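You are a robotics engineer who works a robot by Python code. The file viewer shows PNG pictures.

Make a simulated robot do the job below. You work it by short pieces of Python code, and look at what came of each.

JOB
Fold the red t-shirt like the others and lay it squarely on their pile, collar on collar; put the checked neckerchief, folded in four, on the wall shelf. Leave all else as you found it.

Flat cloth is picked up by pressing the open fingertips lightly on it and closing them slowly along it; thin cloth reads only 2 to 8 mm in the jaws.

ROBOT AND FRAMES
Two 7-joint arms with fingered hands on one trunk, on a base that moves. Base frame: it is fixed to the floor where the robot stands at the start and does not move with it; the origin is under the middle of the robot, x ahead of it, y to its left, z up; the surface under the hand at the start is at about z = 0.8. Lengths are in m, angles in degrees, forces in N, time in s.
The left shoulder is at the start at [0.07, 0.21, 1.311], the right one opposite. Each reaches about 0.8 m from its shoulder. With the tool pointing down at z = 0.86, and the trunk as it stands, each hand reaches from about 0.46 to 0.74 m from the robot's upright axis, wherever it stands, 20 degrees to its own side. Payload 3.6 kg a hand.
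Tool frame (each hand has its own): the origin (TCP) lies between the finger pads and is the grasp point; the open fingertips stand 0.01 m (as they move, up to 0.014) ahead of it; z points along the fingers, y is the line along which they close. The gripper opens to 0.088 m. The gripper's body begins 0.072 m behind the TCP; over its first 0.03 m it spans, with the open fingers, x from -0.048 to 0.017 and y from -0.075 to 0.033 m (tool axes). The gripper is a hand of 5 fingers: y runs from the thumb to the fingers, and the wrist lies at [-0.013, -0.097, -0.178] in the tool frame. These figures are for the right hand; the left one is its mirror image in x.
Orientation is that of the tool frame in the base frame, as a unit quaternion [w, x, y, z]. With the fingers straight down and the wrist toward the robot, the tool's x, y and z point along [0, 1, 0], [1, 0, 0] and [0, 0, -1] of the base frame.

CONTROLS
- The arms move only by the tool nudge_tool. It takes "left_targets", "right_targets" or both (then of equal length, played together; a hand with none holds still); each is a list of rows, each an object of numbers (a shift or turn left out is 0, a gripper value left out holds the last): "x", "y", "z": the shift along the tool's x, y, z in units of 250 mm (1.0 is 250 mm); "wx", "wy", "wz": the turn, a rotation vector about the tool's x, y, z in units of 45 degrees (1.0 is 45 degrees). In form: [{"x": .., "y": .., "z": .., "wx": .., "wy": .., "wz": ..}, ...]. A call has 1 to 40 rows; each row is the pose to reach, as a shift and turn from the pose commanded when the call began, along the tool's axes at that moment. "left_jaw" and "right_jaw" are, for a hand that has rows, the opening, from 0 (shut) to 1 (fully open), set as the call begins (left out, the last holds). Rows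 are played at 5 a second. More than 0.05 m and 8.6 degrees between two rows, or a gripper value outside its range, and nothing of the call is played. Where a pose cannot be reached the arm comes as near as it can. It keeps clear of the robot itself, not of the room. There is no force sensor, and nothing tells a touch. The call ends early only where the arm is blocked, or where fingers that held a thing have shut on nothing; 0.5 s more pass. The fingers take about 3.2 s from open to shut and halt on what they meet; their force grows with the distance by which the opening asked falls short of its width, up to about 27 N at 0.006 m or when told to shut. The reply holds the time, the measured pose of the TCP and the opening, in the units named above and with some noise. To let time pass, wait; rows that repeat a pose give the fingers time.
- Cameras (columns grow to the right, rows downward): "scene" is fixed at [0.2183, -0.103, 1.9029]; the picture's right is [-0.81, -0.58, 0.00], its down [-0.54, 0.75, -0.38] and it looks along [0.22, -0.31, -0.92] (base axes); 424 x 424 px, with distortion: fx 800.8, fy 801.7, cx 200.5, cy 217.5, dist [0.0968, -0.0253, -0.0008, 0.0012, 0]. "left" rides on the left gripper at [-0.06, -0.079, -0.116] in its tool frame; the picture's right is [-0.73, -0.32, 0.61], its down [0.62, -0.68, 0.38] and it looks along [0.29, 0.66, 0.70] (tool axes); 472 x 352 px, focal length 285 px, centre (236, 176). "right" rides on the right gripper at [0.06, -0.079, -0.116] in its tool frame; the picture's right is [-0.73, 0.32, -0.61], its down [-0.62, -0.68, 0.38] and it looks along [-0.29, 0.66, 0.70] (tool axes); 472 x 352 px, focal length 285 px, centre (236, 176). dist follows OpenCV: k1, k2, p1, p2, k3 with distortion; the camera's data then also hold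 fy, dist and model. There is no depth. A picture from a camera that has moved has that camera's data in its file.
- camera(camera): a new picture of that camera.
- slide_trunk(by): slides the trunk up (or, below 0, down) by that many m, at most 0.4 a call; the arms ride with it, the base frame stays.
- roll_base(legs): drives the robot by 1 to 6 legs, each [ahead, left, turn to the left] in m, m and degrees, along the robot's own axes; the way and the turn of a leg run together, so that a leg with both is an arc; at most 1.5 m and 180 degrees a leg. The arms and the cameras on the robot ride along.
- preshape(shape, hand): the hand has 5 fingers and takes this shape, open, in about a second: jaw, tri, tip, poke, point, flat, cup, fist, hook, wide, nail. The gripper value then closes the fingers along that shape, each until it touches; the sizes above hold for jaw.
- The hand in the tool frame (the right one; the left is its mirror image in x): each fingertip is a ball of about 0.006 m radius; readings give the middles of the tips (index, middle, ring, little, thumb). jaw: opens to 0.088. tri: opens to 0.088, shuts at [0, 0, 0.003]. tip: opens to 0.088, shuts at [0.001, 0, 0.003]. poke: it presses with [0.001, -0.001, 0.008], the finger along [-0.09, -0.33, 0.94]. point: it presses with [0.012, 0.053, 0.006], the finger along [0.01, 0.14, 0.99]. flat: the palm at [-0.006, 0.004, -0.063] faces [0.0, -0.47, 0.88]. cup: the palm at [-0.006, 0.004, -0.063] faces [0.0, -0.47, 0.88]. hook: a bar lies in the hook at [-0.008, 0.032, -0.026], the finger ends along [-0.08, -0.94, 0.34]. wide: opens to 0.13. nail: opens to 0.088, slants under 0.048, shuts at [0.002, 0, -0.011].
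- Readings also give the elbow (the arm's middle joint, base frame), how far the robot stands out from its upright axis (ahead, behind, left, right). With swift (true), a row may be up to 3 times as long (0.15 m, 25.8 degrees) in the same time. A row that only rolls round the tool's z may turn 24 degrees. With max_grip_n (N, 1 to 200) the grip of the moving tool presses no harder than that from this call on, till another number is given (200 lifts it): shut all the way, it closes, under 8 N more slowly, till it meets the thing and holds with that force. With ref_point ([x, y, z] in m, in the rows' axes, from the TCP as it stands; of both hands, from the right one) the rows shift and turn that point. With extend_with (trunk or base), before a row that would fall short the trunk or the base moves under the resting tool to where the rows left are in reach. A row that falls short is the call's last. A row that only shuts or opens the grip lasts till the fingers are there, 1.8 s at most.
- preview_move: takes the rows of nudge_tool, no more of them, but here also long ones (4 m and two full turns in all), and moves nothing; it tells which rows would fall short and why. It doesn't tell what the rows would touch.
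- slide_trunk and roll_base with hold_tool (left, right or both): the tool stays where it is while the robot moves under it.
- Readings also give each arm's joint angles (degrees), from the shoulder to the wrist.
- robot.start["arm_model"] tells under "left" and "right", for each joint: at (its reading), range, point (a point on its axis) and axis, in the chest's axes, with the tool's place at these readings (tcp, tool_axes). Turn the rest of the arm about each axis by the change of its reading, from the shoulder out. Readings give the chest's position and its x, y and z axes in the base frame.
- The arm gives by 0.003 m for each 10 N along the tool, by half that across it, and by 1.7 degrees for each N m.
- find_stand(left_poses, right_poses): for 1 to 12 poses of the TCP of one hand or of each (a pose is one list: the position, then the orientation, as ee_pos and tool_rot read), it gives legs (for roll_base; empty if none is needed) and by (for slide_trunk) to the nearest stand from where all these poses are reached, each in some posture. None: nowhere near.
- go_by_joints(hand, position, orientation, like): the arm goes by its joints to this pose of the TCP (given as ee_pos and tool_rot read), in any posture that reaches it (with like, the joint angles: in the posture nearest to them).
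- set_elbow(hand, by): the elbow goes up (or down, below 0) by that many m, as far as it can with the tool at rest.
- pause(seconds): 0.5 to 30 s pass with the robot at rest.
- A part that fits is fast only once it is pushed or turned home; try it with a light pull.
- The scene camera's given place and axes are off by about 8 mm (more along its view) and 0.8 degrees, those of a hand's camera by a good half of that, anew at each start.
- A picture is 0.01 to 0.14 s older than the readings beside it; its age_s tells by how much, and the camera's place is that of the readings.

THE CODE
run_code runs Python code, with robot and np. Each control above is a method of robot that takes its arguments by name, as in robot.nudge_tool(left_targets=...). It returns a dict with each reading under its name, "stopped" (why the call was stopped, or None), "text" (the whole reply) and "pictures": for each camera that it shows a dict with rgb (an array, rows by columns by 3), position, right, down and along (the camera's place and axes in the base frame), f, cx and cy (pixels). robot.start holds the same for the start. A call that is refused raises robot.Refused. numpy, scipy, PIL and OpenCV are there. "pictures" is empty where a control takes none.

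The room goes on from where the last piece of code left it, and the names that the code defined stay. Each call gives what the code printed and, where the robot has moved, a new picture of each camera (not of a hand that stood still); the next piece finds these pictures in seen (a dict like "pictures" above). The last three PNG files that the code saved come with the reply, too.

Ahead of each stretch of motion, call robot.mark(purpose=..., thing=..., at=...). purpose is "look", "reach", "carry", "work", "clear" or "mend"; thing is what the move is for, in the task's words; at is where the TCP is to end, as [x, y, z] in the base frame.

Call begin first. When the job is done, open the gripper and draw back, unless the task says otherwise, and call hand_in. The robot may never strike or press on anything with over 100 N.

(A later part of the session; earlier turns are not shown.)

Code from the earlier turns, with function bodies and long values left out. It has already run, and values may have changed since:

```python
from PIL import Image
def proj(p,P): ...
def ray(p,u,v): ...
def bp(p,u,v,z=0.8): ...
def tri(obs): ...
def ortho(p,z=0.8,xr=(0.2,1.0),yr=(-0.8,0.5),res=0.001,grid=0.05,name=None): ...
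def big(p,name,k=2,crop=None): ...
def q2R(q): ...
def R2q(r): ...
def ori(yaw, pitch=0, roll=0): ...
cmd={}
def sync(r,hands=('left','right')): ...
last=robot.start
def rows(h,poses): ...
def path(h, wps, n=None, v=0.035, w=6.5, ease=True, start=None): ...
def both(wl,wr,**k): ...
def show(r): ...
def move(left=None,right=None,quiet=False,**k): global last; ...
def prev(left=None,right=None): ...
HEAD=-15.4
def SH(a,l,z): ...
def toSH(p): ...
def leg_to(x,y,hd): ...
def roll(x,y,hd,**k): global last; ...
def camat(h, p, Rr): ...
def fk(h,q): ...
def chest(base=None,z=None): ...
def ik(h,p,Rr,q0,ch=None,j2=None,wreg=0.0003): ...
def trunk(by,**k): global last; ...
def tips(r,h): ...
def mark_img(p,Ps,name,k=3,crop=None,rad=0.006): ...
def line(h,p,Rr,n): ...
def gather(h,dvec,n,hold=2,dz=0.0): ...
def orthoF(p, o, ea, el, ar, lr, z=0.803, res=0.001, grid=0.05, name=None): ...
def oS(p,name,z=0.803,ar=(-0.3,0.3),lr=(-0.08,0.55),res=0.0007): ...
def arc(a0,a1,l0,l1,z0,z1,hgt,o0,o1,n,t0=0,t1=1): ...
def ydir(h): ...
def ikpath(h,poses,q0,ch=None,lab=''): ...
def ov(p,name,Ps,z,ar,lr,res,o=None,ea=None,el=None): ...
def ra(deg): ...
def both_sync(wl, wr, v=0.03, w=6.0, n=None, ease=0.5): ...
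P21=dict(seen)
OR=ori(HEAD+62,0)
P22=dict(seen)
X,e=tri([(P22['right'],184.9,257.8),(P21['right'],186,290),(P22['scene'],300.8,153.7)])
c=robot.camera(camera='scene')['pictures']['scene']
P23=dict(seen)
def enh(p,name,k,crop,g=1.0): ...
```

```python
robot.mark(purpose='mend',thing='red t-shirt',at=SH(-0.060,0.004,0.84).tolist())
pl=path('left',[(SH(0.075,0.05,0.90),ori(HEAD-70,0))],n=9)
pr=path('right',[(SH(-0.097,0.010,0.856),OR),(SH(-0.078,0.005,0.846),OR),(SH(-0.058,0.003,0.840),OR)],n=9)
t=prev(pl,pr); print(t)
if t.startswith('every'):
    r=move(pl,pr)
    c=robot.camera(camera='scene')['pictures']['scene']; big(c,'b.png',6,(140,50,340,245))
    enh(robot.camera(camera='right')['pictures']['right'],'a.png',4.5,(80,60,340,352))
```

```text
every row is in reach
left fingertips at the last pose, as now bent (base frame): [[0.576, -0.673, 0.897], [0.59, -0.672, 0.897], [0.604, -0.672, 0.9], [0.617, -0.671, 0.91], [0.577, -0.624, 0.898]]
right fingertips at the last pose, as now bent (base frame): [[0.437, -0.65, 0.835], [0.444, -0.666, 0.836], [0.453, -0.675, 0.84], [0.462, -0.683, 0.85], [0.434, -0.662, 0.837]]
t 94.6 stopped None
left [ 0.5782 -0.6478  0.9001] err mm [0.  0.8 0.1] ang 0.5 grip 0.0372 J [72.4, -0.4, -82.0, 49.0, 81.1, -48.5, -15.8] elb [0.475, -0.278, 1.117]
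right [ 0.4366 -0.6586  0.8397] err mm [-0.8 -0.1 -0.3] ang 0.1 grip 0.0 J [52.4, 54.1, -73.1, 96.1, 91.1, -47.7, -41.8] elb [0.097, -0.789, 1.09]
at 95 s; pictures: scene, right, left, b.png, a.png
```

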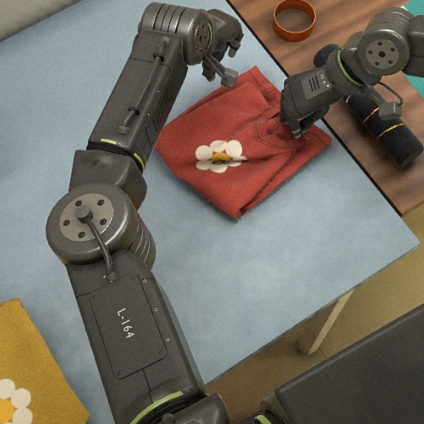

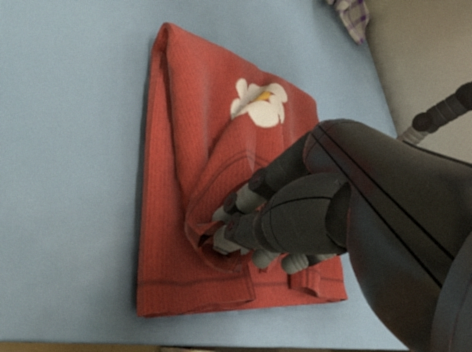

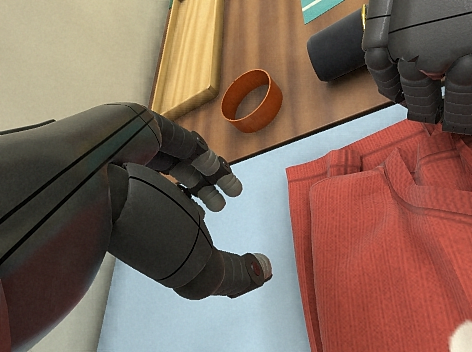

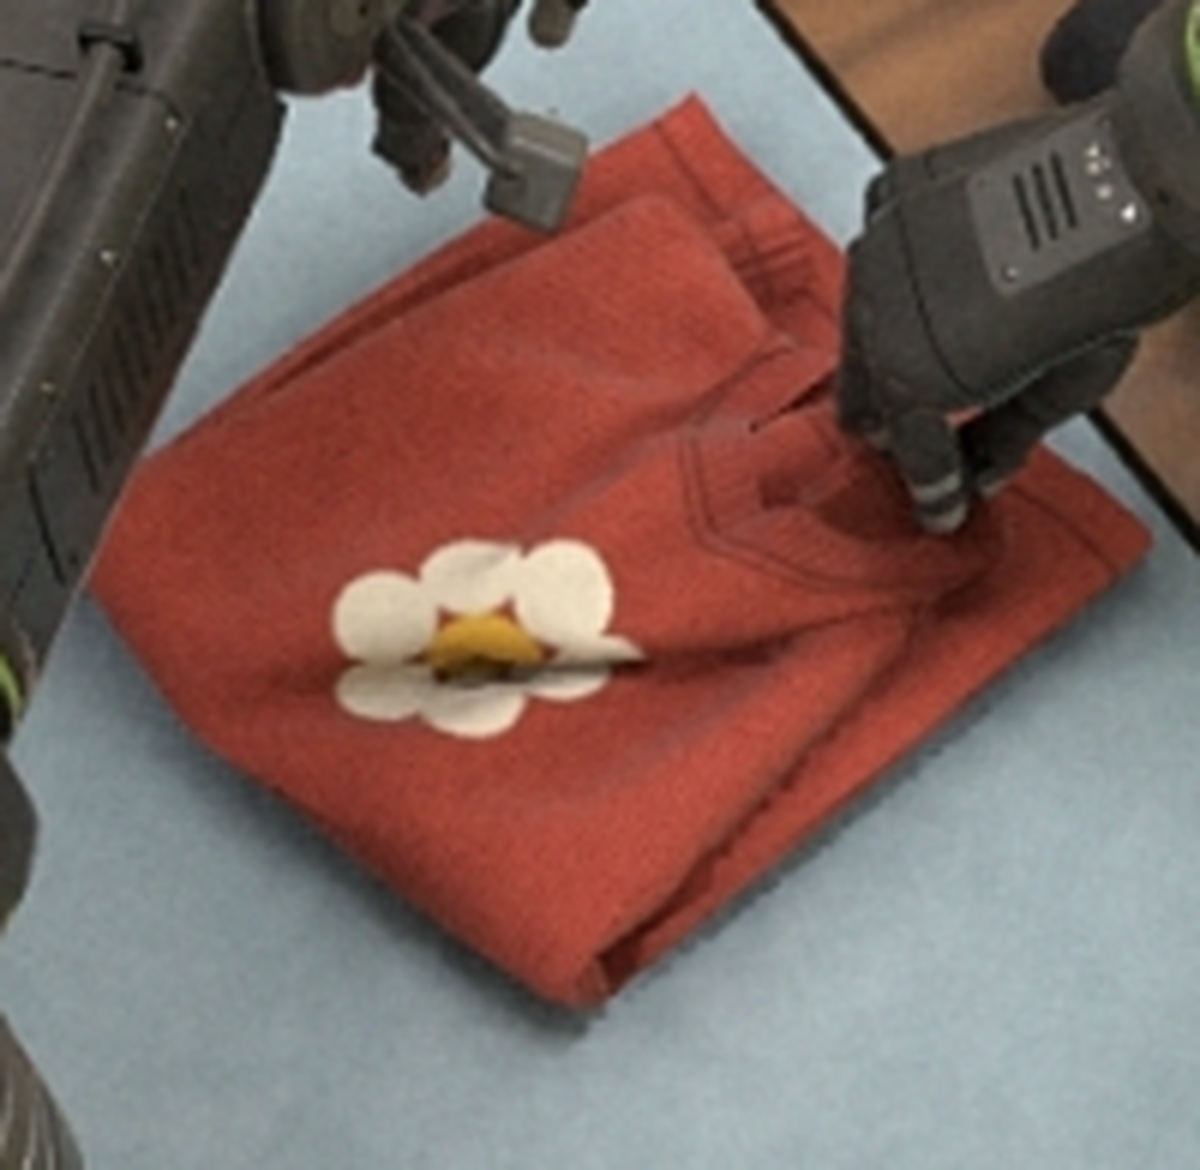

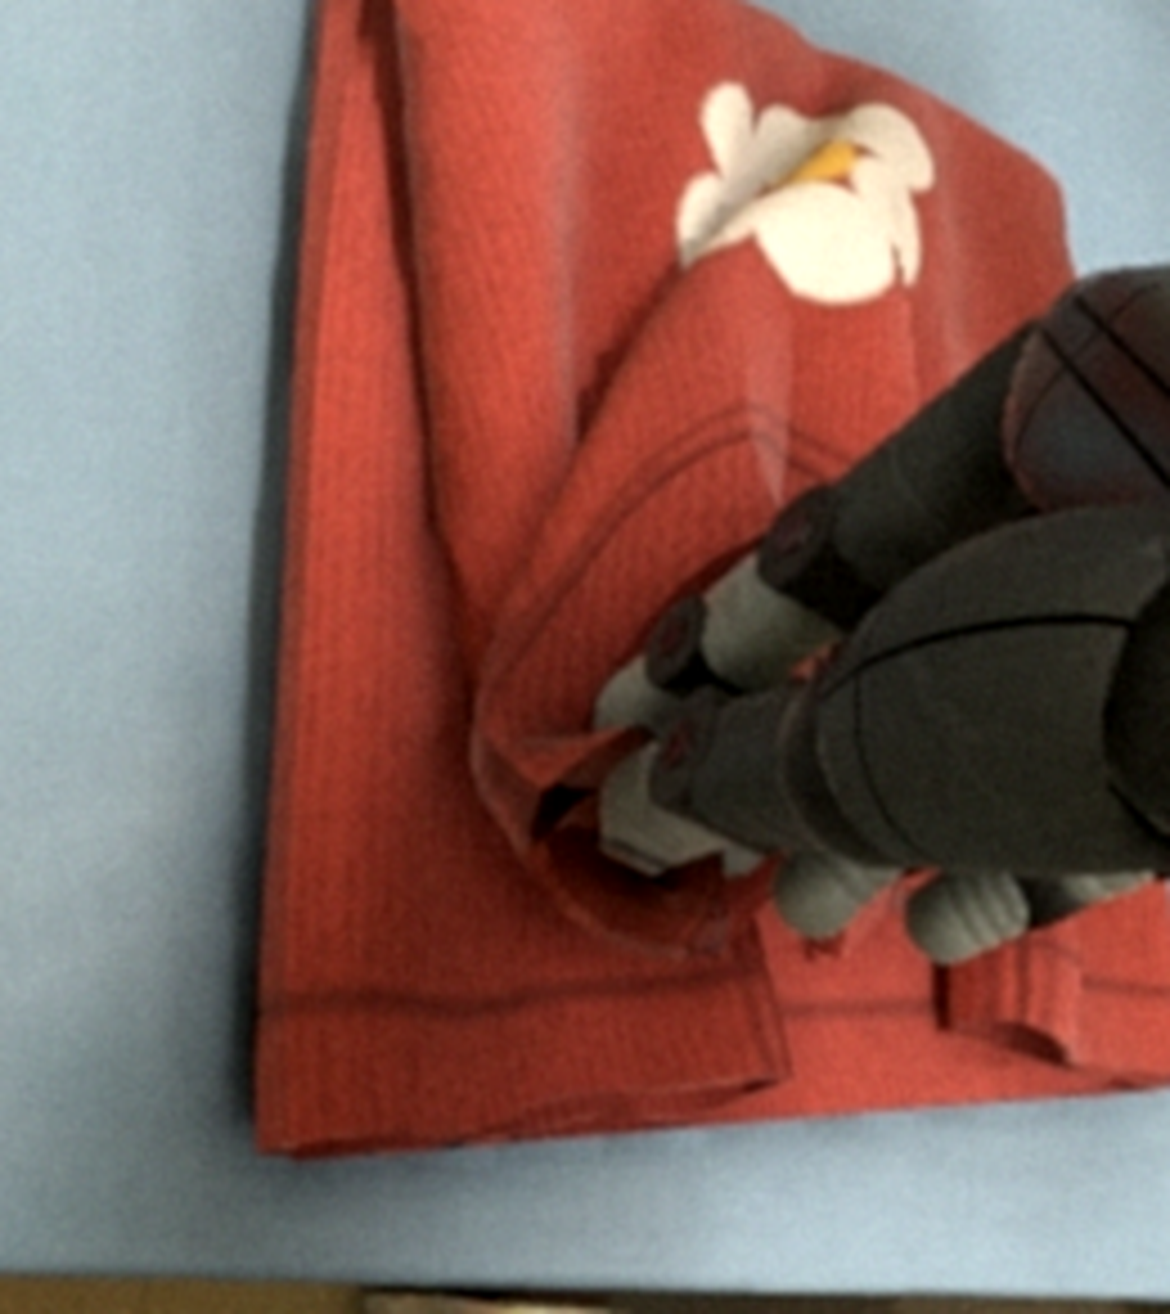

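```python
P24=dict(seen)
oS(P24['scene'],'c.png',z=0.825,ar=(-0.16,0.14),lr=(-0.08,0.24),res=0.0003);
oS(P24['right'],'a.png',z=0.825,ar=(-0.16,0.14),lr=(-0.08,0.24),res=0.0003);
oS(P24['left'],'b.png',z=0.825,ar=(-0.16,0.14),lr=(-0.08,0.24),res=0.0003);
Sc,Rr_,Ll=P24['scene'],P24['right'],P24['left']
print('near fold corner',toSH(tri([(Sc,236,217),(Rr_,167,22)])[0]))
print('flower',toSH(tri([(Sc,221,155.5),(Rr_,265,95.5)])[0]))
print('far shoulder',toSH(tri([(Sc,249.5,82.5),(Ll,310,187)])[0]))
print('far hem',toSH(tri([(Sc,255.7,65.5),(Ll,286,167),(Rr_,347,297)])[0]))
print('near hem',toSH(tri([(Sc,332,139.5),(Rr_,137,314)])[0]))
```

```text
near fold corner [-0.09934476  0.15978737  0.82059923]
flower [-0.01687399  0.11879375  0.83588515]
far shoulder [ 0.05885248 -0.0014398   0.82227954]
far hem [ 0.07850182 -0.03120266  0.81378563]
near hem [-0.09683169 -0.0348562   0.81832956]
at 95 s; pictures: c.png, a.png, b.png
```

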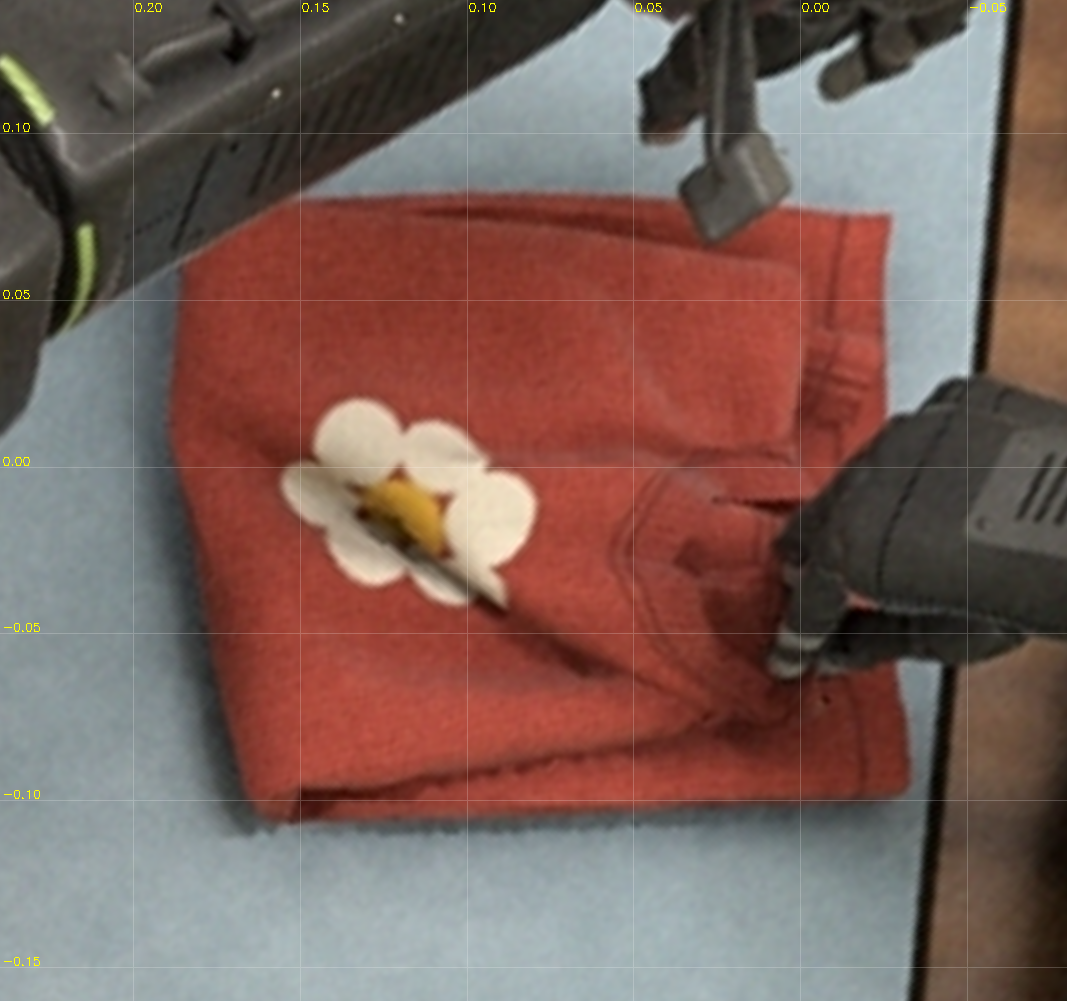

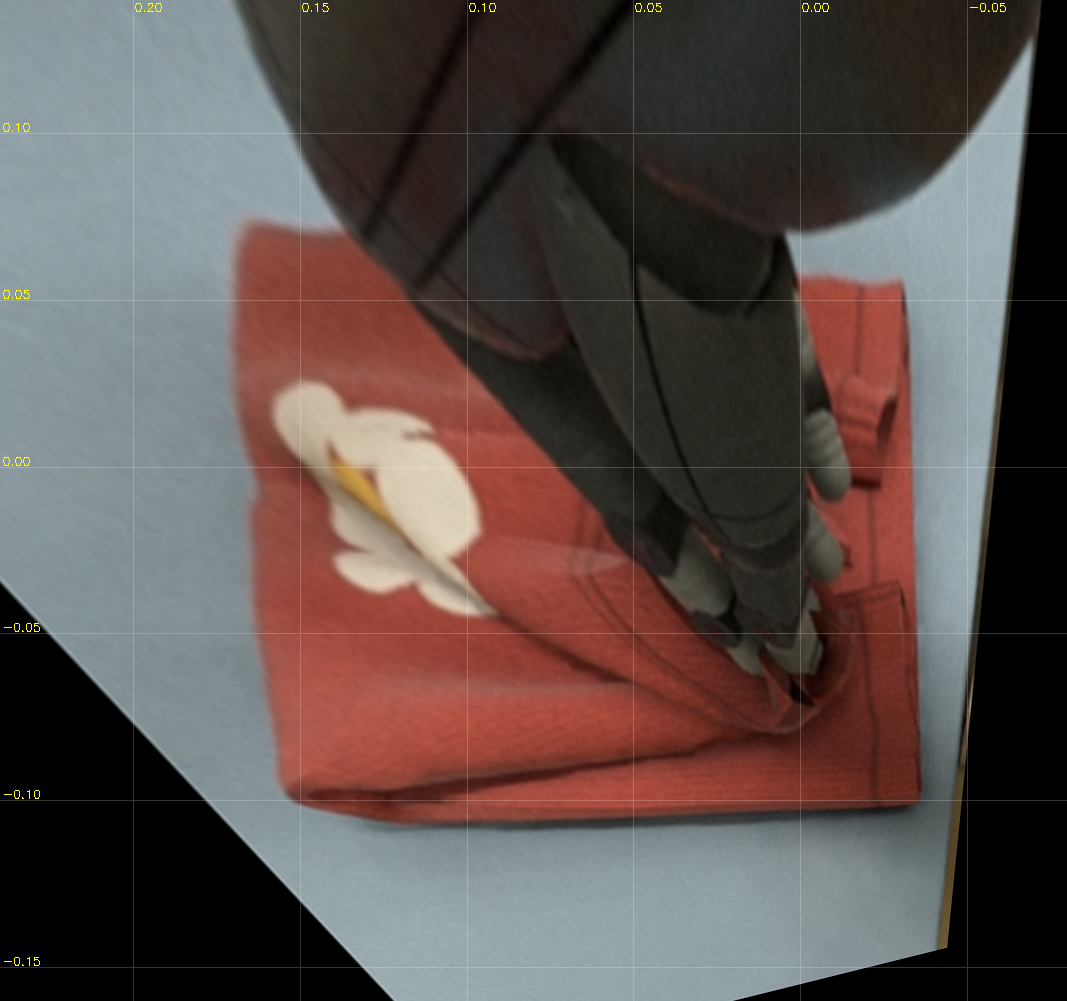

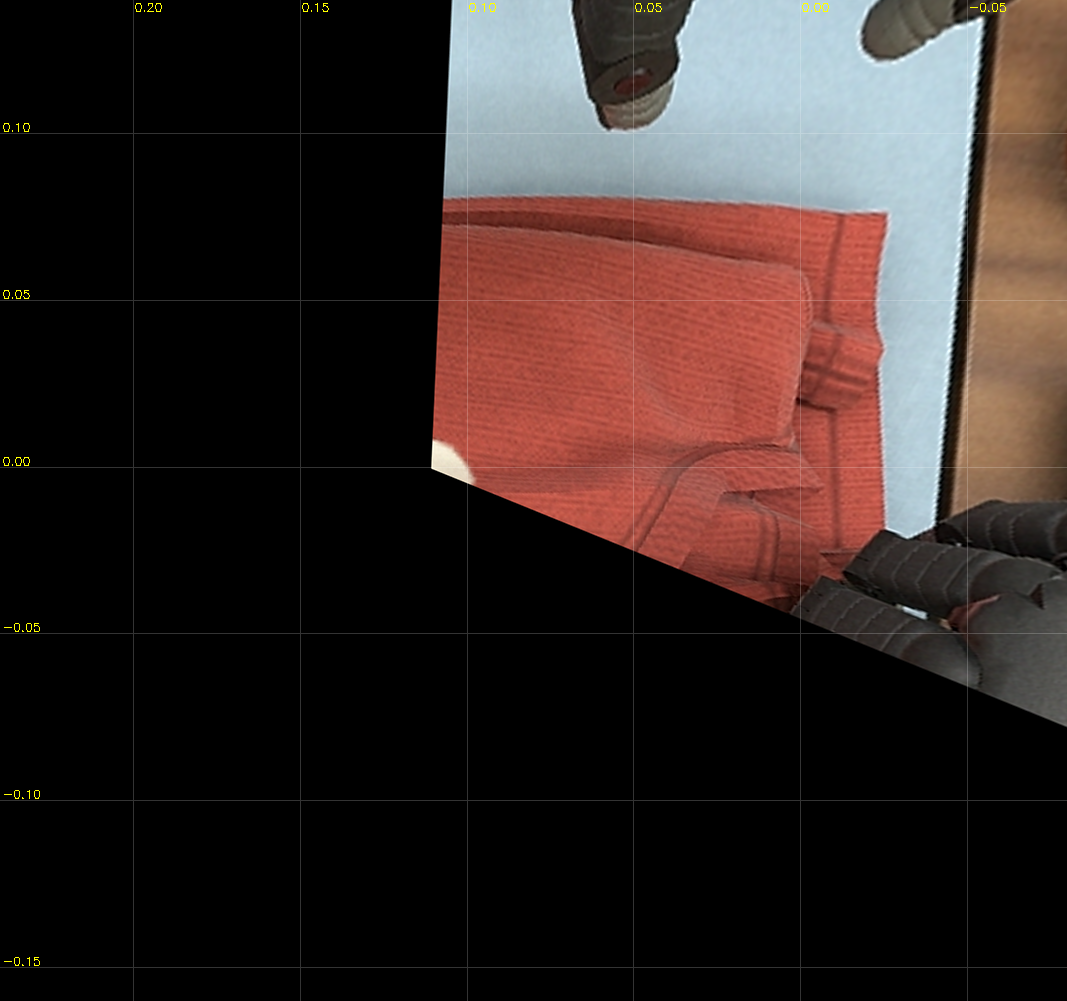

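```python
OR3=ori(HEAD+15,18); OL3=ori(HEAD-80,2)
r=move(None,[(SH(-0.060,0.003,z),OR) for z in(0.840,0.842,0.846,0.856)],right_jaw=0.25,quiet=True)
wl=[(SH(0.06,0.04,0.88),ori(HEAD-76,1)),(SH(0.04,0.030,0.862),OL3),(SH(0.034,0.028,0.848),OL3)]
wr=[(SH(-0.070,0.015,0.876),ori(HEAD+52,5)),(SH(-0.078,0.055,0.872),ori(HEAD+25,15)),(SH(-0.073,0.068,0.852),OR3)]
pl,pr=both_sync(wl,wr,w=7.5,ease=0.3); print(len(pl))
t=prev(pl+[(SH(0.034,0.028,0.818),OL3),(SH(0.056,0.014,0.818),OL3)],pr+[(SH(-0.073,0.068,0.818),OR3),(SH(-0.098,0.06,0.818),OR3)]); print(t)
if t.startswith('every'):
    r=move(pl[:3],pr[:3],quiet=True) if False else None
    r=move(pl,pr,left_jaw=0.1)
    c=robot.camera(camera='scene')['pictures']['scene']; big(c,'b.png',6,(140,50,340,245))
    p=robot.camera(camera='right')['pictures']['right']
    ov(p,'a.png',np.r_[tips(last,'left')[[0,1,2,4]],tips(last,'right')[[0,1,2,4]]],0.827,(-0.16,0.14),(-0.08,0.24),0.0003)
```

```text
9
left hand would fall short: row 11 (row 11: the arm is stretched; short by 0.007 m and 0.0 degrees; the last pose is in reach with the trunk moved by -0.05 m; with extend_with the robot looks for a place from which the rows are in reach)
left fingertips at the last pose, as now bent (base frame): [[0.544, -0.702, 0.816], [0.558, -0.703, 0.816], [0.571, -0.705, 0.819], [0.584, -0.707, 0.829], [0.553, -0.653, 0.815]]
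right fingertips at the last pose, as now bent (base frame): [[0.431, -0.588, 0.82], [0.43, -0.602, 0.82], [0.429, -0.616, 0.823], [0.428, -0.629, 0.833], [0.397, -0.593, 0.81]]
at 100 s; pictures: scene, right
```

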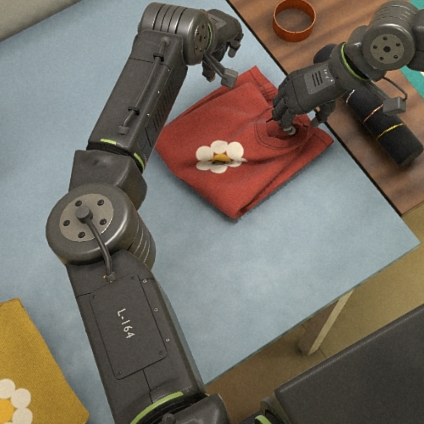

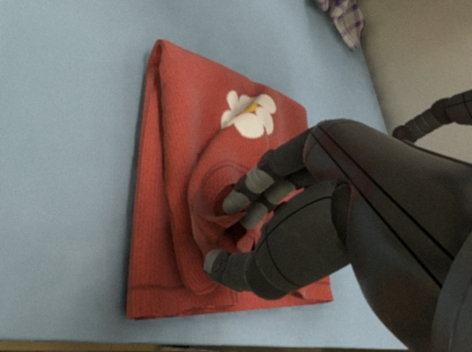

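```python
P25=dict(seen)
enh(P25['right'],'a.png',4.2,(100,30,350,330)); big(P25['scene'],'b.png',6,(140,50,340,245))
for (aa,ll,hd) in[(-0.508,0.22,-34),(-0.508,0.225,-30)]:
    st=SH(aa,ll,0); ch=chest([st[0],st[1],hd],1.206)
    ikpath('left',[(SH(0.06,-0.01,0.812),ori(HEAD-80)),(SH(0.06,-0.01,0.812),ori(HEAD-90)),(SH(0.04,0.12,1.06),ori(HEAD-70,10))],last['left_joint angles'],ch,str(hd))
    ikpath('right',[(SH(-0.073,0.068,0.818),OR3),(SH(-0.08,-0.01,0.812),ori(HEAD+20)),(SH(-0.09,0.10,1.06),ori(HEAD+30,10))],last['right_joint angles'],ch,str(hd))
```

```text
-34 left [ 63.   6. -80.  45.  85. -43. -31.] 0.0 elbow(chest) [ 0.35  0.21 -0.13] u 0.56 v -0.15 z 1.07
-34 left [ 63.   1. -75.  35.  92. -49. -52.] 0.0 elbow(chest) [ 0.35  0.19 -0.13] u 0.56 v -0.18 z 1.07
-34 left [ 70.  42. -61. 104.  75. -61.   5.] 0.0 elbow(chest) [ 0.3   0.4  -0.07] u 0.56 v 0.04 z 1.13
-34 right [  8.  19. -40. 110.   9. -49.  14.] 0.0 elbow(chest) [ 0.13 -0.29 -0.29] u 0.24 v -0.60 z 0.92
-34 right [ 19.  27. -38. 105.  32. -66.   3.] 0.0 elbow(chest) [ 0.18 -0.33 -0.26] u 0.28 v -0.65 z 0.95
-34 right [ 59.  29. -55. 127.  51. -81.  33.] 0.0 elbow(chest) [ 0.32 -0.34 -0.13] u 0.41 v -0.68 z 1.08
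-30 left [ 64.  -5. -77.  31.  88. -44. -41.] 0.0 elbow(chest) [ 0.34  0.16 -0.13] u 0.54 v -0.18 z 1.08
-30 left [ 66. -14. -76.  11. 102. -50. -67.] 0.0024 elbow(chest) [ 0.34  0.11 -0.11] u 0.53 v -0.22 z 1.10
-30 left [ 72.  35. -63.  99.  75. -61.   3.] 0.0 elbow(chest) [ 0.32  0.37 -0.07] u 0.55 v 0.03 z 1.13
-30 right [  4.  21. -34. 113.   9. -49.  14.] 0.0 elbow(chest) [ 0.11 -0.3  -0.29] u 0.24 v -0.60 z 0.92
-30 right [ 15.  30. -32. 108.  32. -66.   3.] 0.0 elbow(chest) [ 0.16 -0.35 -0.26] u 0.28 v -0.65 z 0.95
-30 right [ 57.  35. -52. 131.  52. -81.  34.] 0.0 elbow(chest) [ 0.3  -0.37 -0.13] u 0.42 v -0.69 z 1.08
at 100 s; pictures: a.png, b.png
```

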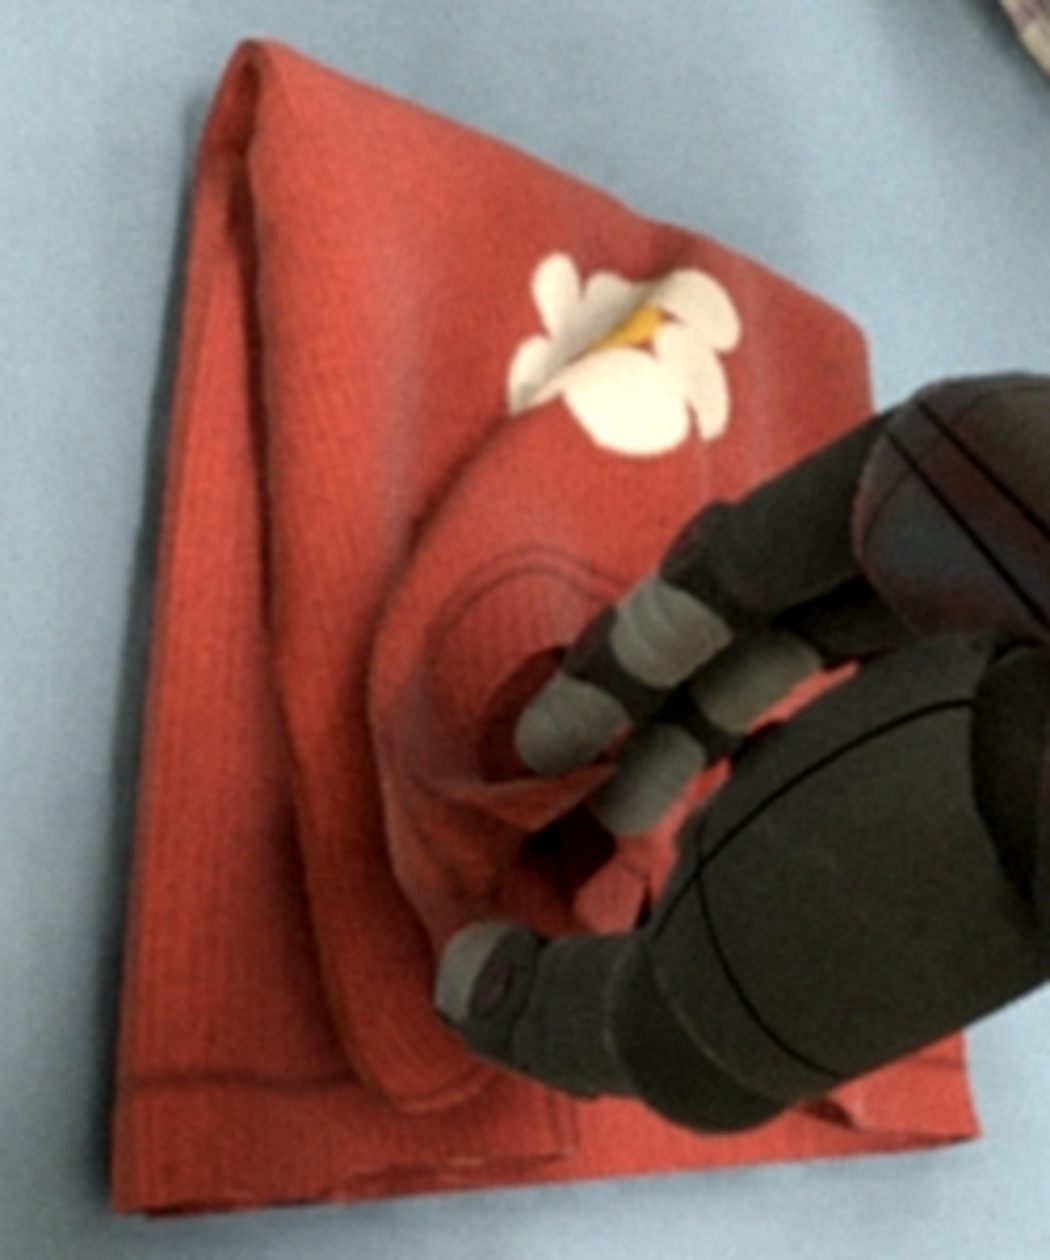

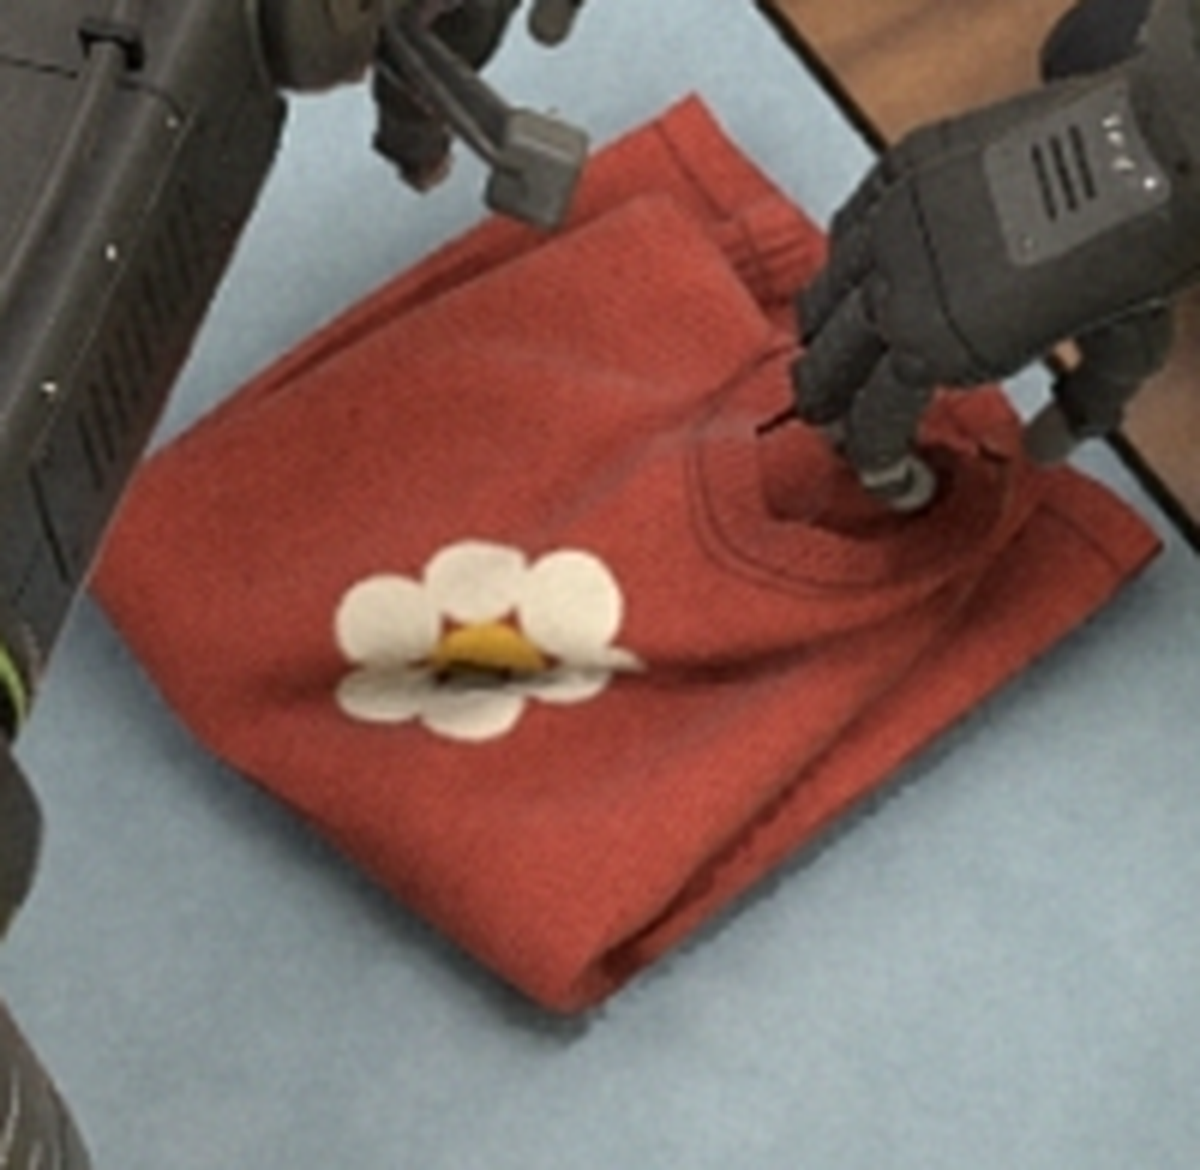

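```python
wl=[(SH(0.065,0.044,0.885),ori(HEAD-74,1)),(SH(0.045,0.034,0.868),ori(HEAD-78,2)),(SH(0.036,0.028,0.856),OL3)]
wr=[(SH(-0.062,0.003,0.880),OR),(SH(-0.074,0.025,0.884),ori(HEAD+35,10)),(SH(-0.072,0.036,0.862),OR3)]
pl,pr=both_sync(wl,wr,w=7.5,ease=0.3); print(len(pl))
t=prev(pl,pr); print(t)
if t.startswith('every'):
    robot.mark(purpose='mend',thing='red t-shirt',at=SH(-0.072,0.036,0.82).tolist())
    r=move(pl,pr,left_jaw=0.08,right_jaw=0.08,quiet=True)
    st=SH(-0.508,0.22,0)
    r=roll(st[0],st[1],-34,hold_tool='both')
    c=robot.camera(camera='scene')['pictures']['scene']; big(c,'b.png',6,(140,50,340,245))
    p=robot.camera(camera='right')['pictures']['right']
    ov(p,'a.png',np.r_[tips(last,'left')[[0,1,2,4]],tips(last,'right')[[0,1,2,4]]],0.827,(-0.16,0.14),(-0.08,0.24),0.0003)
```

```text
10
every row is in reach
left fingertips at the last pose, as now bent (base frame): [[0.528, -0.683, 0.854], [0.542, -0.684, 0.854], [0.556, -0.686, 0.857], [0.569, -0.688, 0.867], [0.538, -0.635, 0.853]]
right fingertips at the last pose, as now bent (base frame): [[0.449, -0.618, 0.864], [0.449, -0.632, 0.864], [0.448, -0.646, 0.867], [0.447, -0.659, 0.877], [0.416, -0.623, 0.854]]
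Traceback (most recent call last):
  File "code54", line 8, in <module>
    r=move(pl,pr,left_jaw=0.08,right_jaw=0.08,quiet=True)
  File "code4", line 59, in move
    r=robot.nudge_tool(**a,**k); last=r
Refused: row 5 steps farther than a row can; nothing moved
at 100 s; pictures: scene
```

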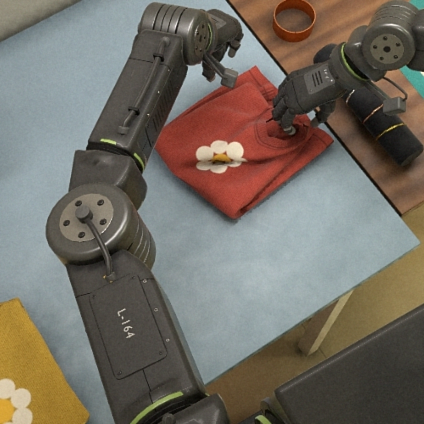

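```python
def okrows(h,ps,dm=0.047,am=8.2):
    q=[cmd[h]]+ps
    return all(np.linalg.norm(np.asarray(q[i+1][0])-q[i][0])<dm and np.degrees((q[i][1].inv()*q[i+1][1]).magnitude())<am for i in range(len(ps)))
def bs(wl,wr,**k):
    pl,pr=both_sync(wl,wr,**k); k.pop('n',None)
    while not(okrows('left',pl) and okrows('right',pr)): pl,pr=both_sync(wl,wr,n=len(pl)+1,**k)
    return pl,pr
def p1(h,w,**k):
    ps=path(h,w,**k); k.pop('n',None)
    while not okrows(h,ps): ps=path(h,w,n=len(ps)+1,**k)
    return ps
pl,pr=bs(wl,wr,w=7.5,ease=0.3); print(len(pl))
robot.mark(purpose='mend',thing='red t-shirt',at=SH(-0.072,0.036,0.82).tolist())
r=move(pl,pr,left_jaw=0.08,quiet=True)
st=SH(-0.508,0.22,0)
r=roll(st[0],st[1],-34,hold_tool='both')
c=robot.camera(camera='scene')['pictures']['scene']; big(c,'b.png',6,(140,50,340,245))
p=robot.camera(camera='right')['pictures']['right']
ov(p,'a.png',np.r_[tips(last,'left')[[0,1,2,4]],tips(last,'right')[[0,1,2,4]]],0.827,(-0.16,0.14),(-0.08,0.24),0.0003)
```

```text
12
base [0.0582, -0.3278, -33.8] stands [0.64, 0.27, 0.37, 0.46] chest [0.0613, -0.3308, 1.2062]
t 104.9 stopped None
left [ 0.5362 -0.6564  0.8566] err mm [1.5 3.  0.6] ang 0.4 grip 0.0056 J [66.1, 21.8, -84.3, 73.6, 78.1, -42.1, -13.6] elb [0.508, -0.269, 1.089]
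right [ 0.4324 -0.6206  0.8619] err mm [-0.3  2.4 -0.1] ang 0.2 grip 0.0232 J [32.5, 39.6, -64.2, 117.7, 10.7, -50.3, 44.7] elb [0.026, -0.77, 1.0]
at 105 s; pictures: scene, right, left, b.png, a.png
```

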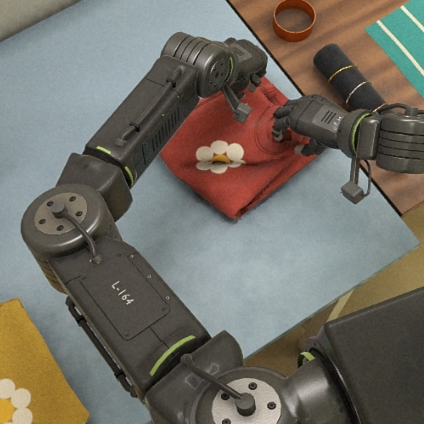

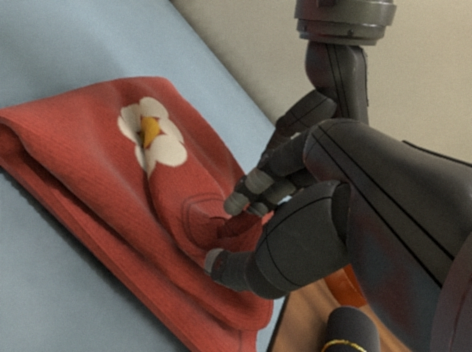

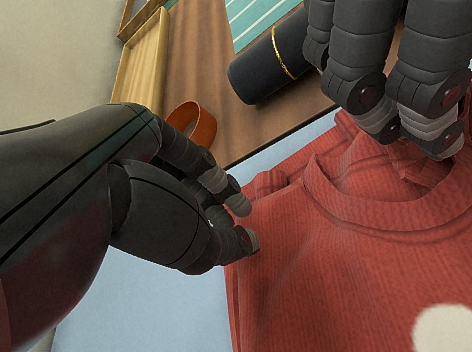

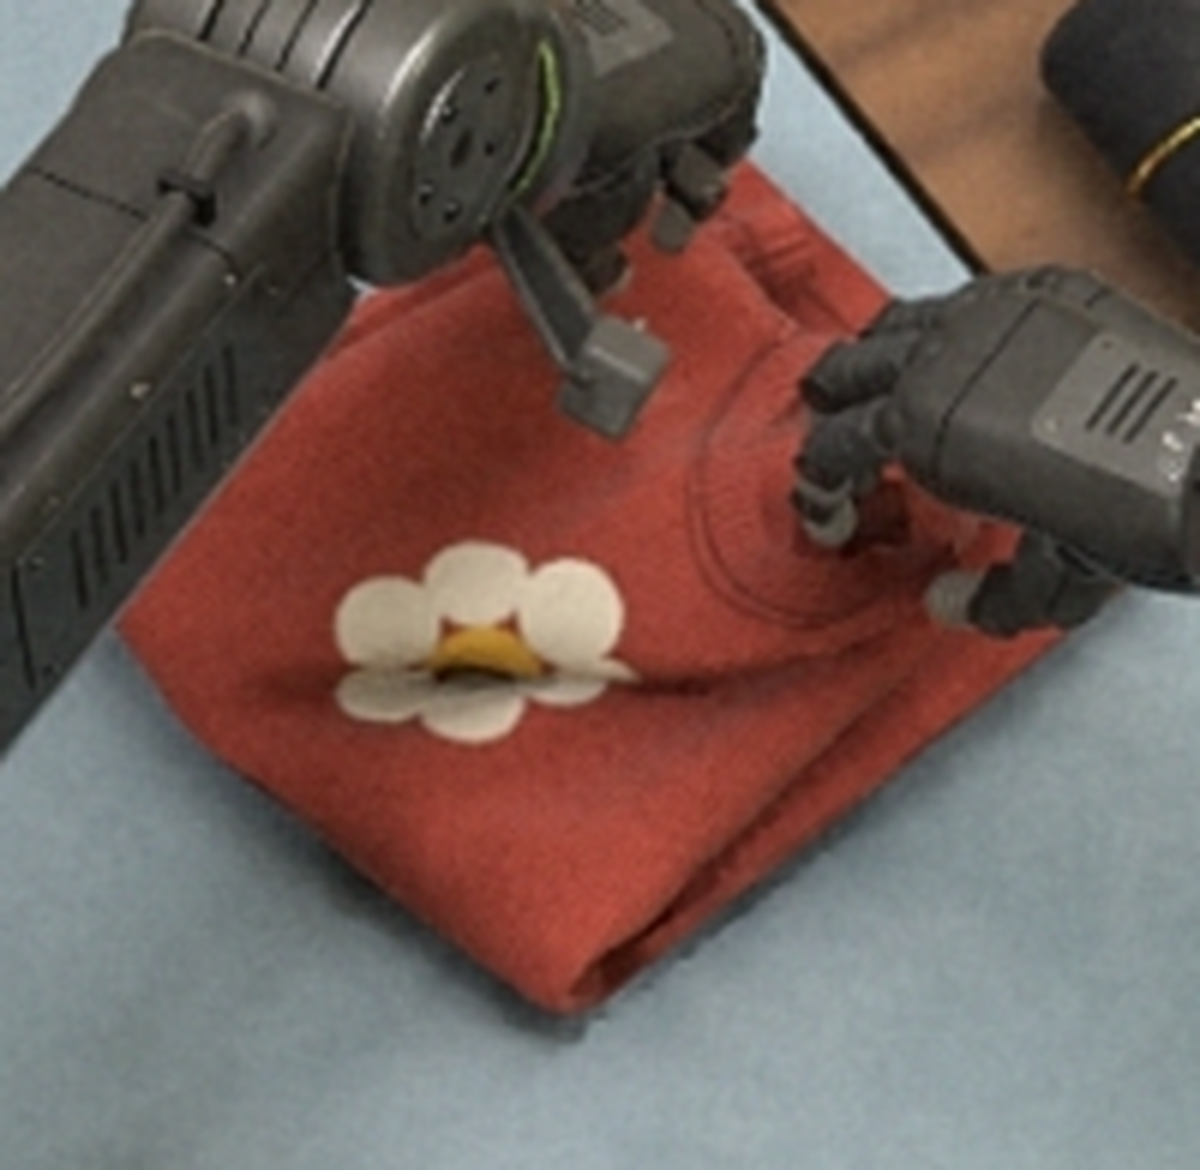

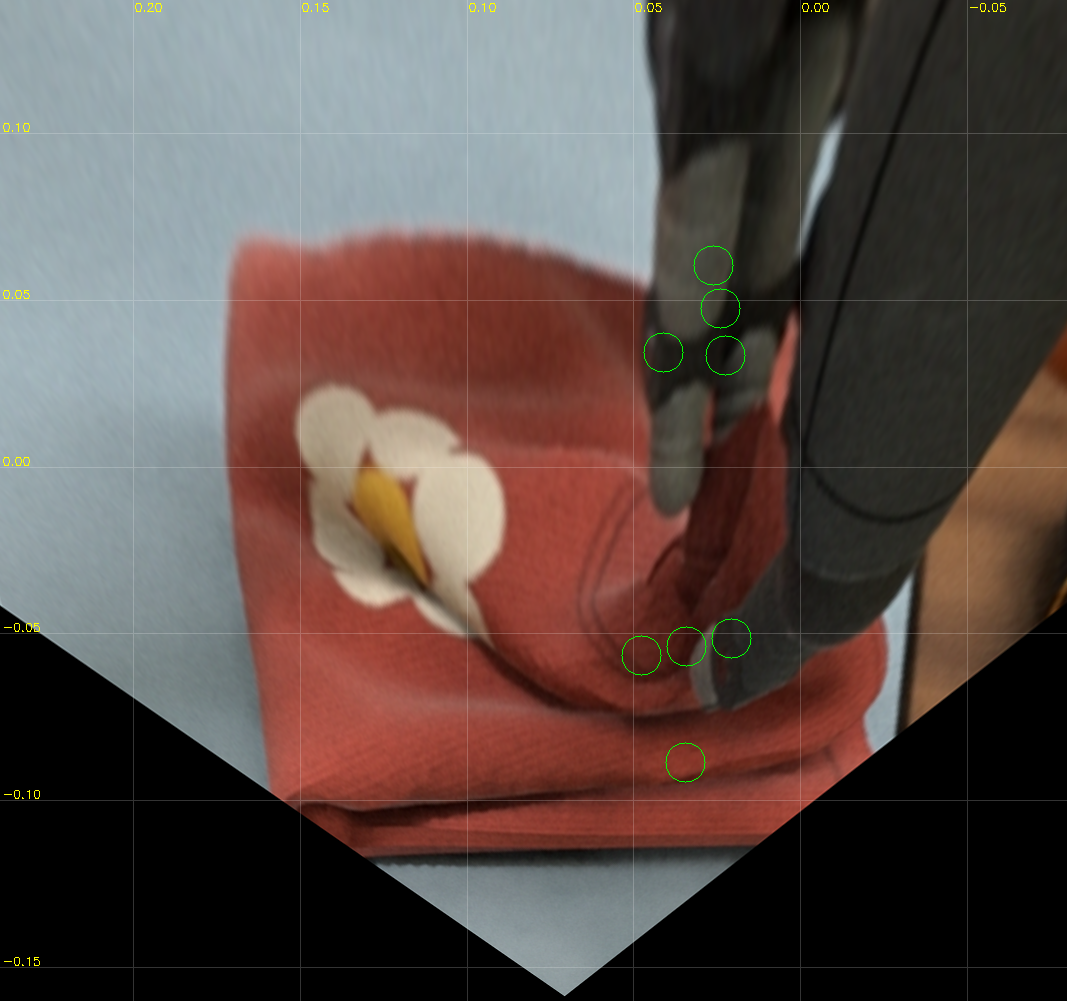

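```python
P26=dict(seen); sync(last)
wl=[(SH(0.034,0.028,0.836),OL3),(SH(0.034,0.028,0.819),OL3)]
wr=[(SH(-0.068,0.030,0.84),OR3),(SH(-0.068,0.028,0.820),OR3)]
pl,pr=bs(wl,wr,n=6,ease=0.3)
pl+=[(SH(0.034+0.021*k,0.028-0.014*k,0.8185),OL3) for k in(0,0.15,0.35,0.55,0.75,0.9,1)]
pr+=[(SH(-0.068-0.024*k,0.028-0.004*k,0.8195),OR3) for k in(0,0.15,0.35,0.55,0.75,0.9,1)]
t=prev(pl,pr); print(t)
if t.startswith('every'):
    robot.mark(purpose='work',thing='red t-shirt',at=pl[-1][0].tolist())
    r=move(pl,pr,left_jaw=0.04,right_jaw=0.04)
    c=robot.camera(camera='scene')['pictures']['scene']; big(c,'b.png',6,(140,50,340,245))
```

```text
every row is in reach
left fingertips at the last pose, as now bent (base frame): [[0.544, -0.688, 0.815], [0.558, -0.689, 0.815], [0.571, -0.691, 0.818], [0.584, -0.693, 0.828], [0.55, -0.669, 0.815]]
right fingertips at the last pose, as now bent (base frame): [[0.427, -0.625, 0.822], [0.427, -0.639, 0.822], [0.426, -0.653, 0.825], [0.425, -0.666, 0.835], [0.394, -0.63, 0.812]]
t 108.0 stopped None
left [ 0.549  -0.6783  0.8187] err mm [-0.3 -0.3  0.2] ang 0.2 grip 0.0032 J [62.7, 13.8, -81.8, 57.5, 83.6, -40.5, -26.9] elb [0.485, -0.305, 1.07]
right [ 0.4102 -0.6292  0.8202] err mm [-0.1  0.   0.7] ang 0.2 grip 0.0 J [25.9, 41.8, -63.5, 114.9, 5.4, -43.2, 45.6] elb [-0.002, -0.763, 0.991]
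at 108 s; pictures: scene, right, left, b.png
```

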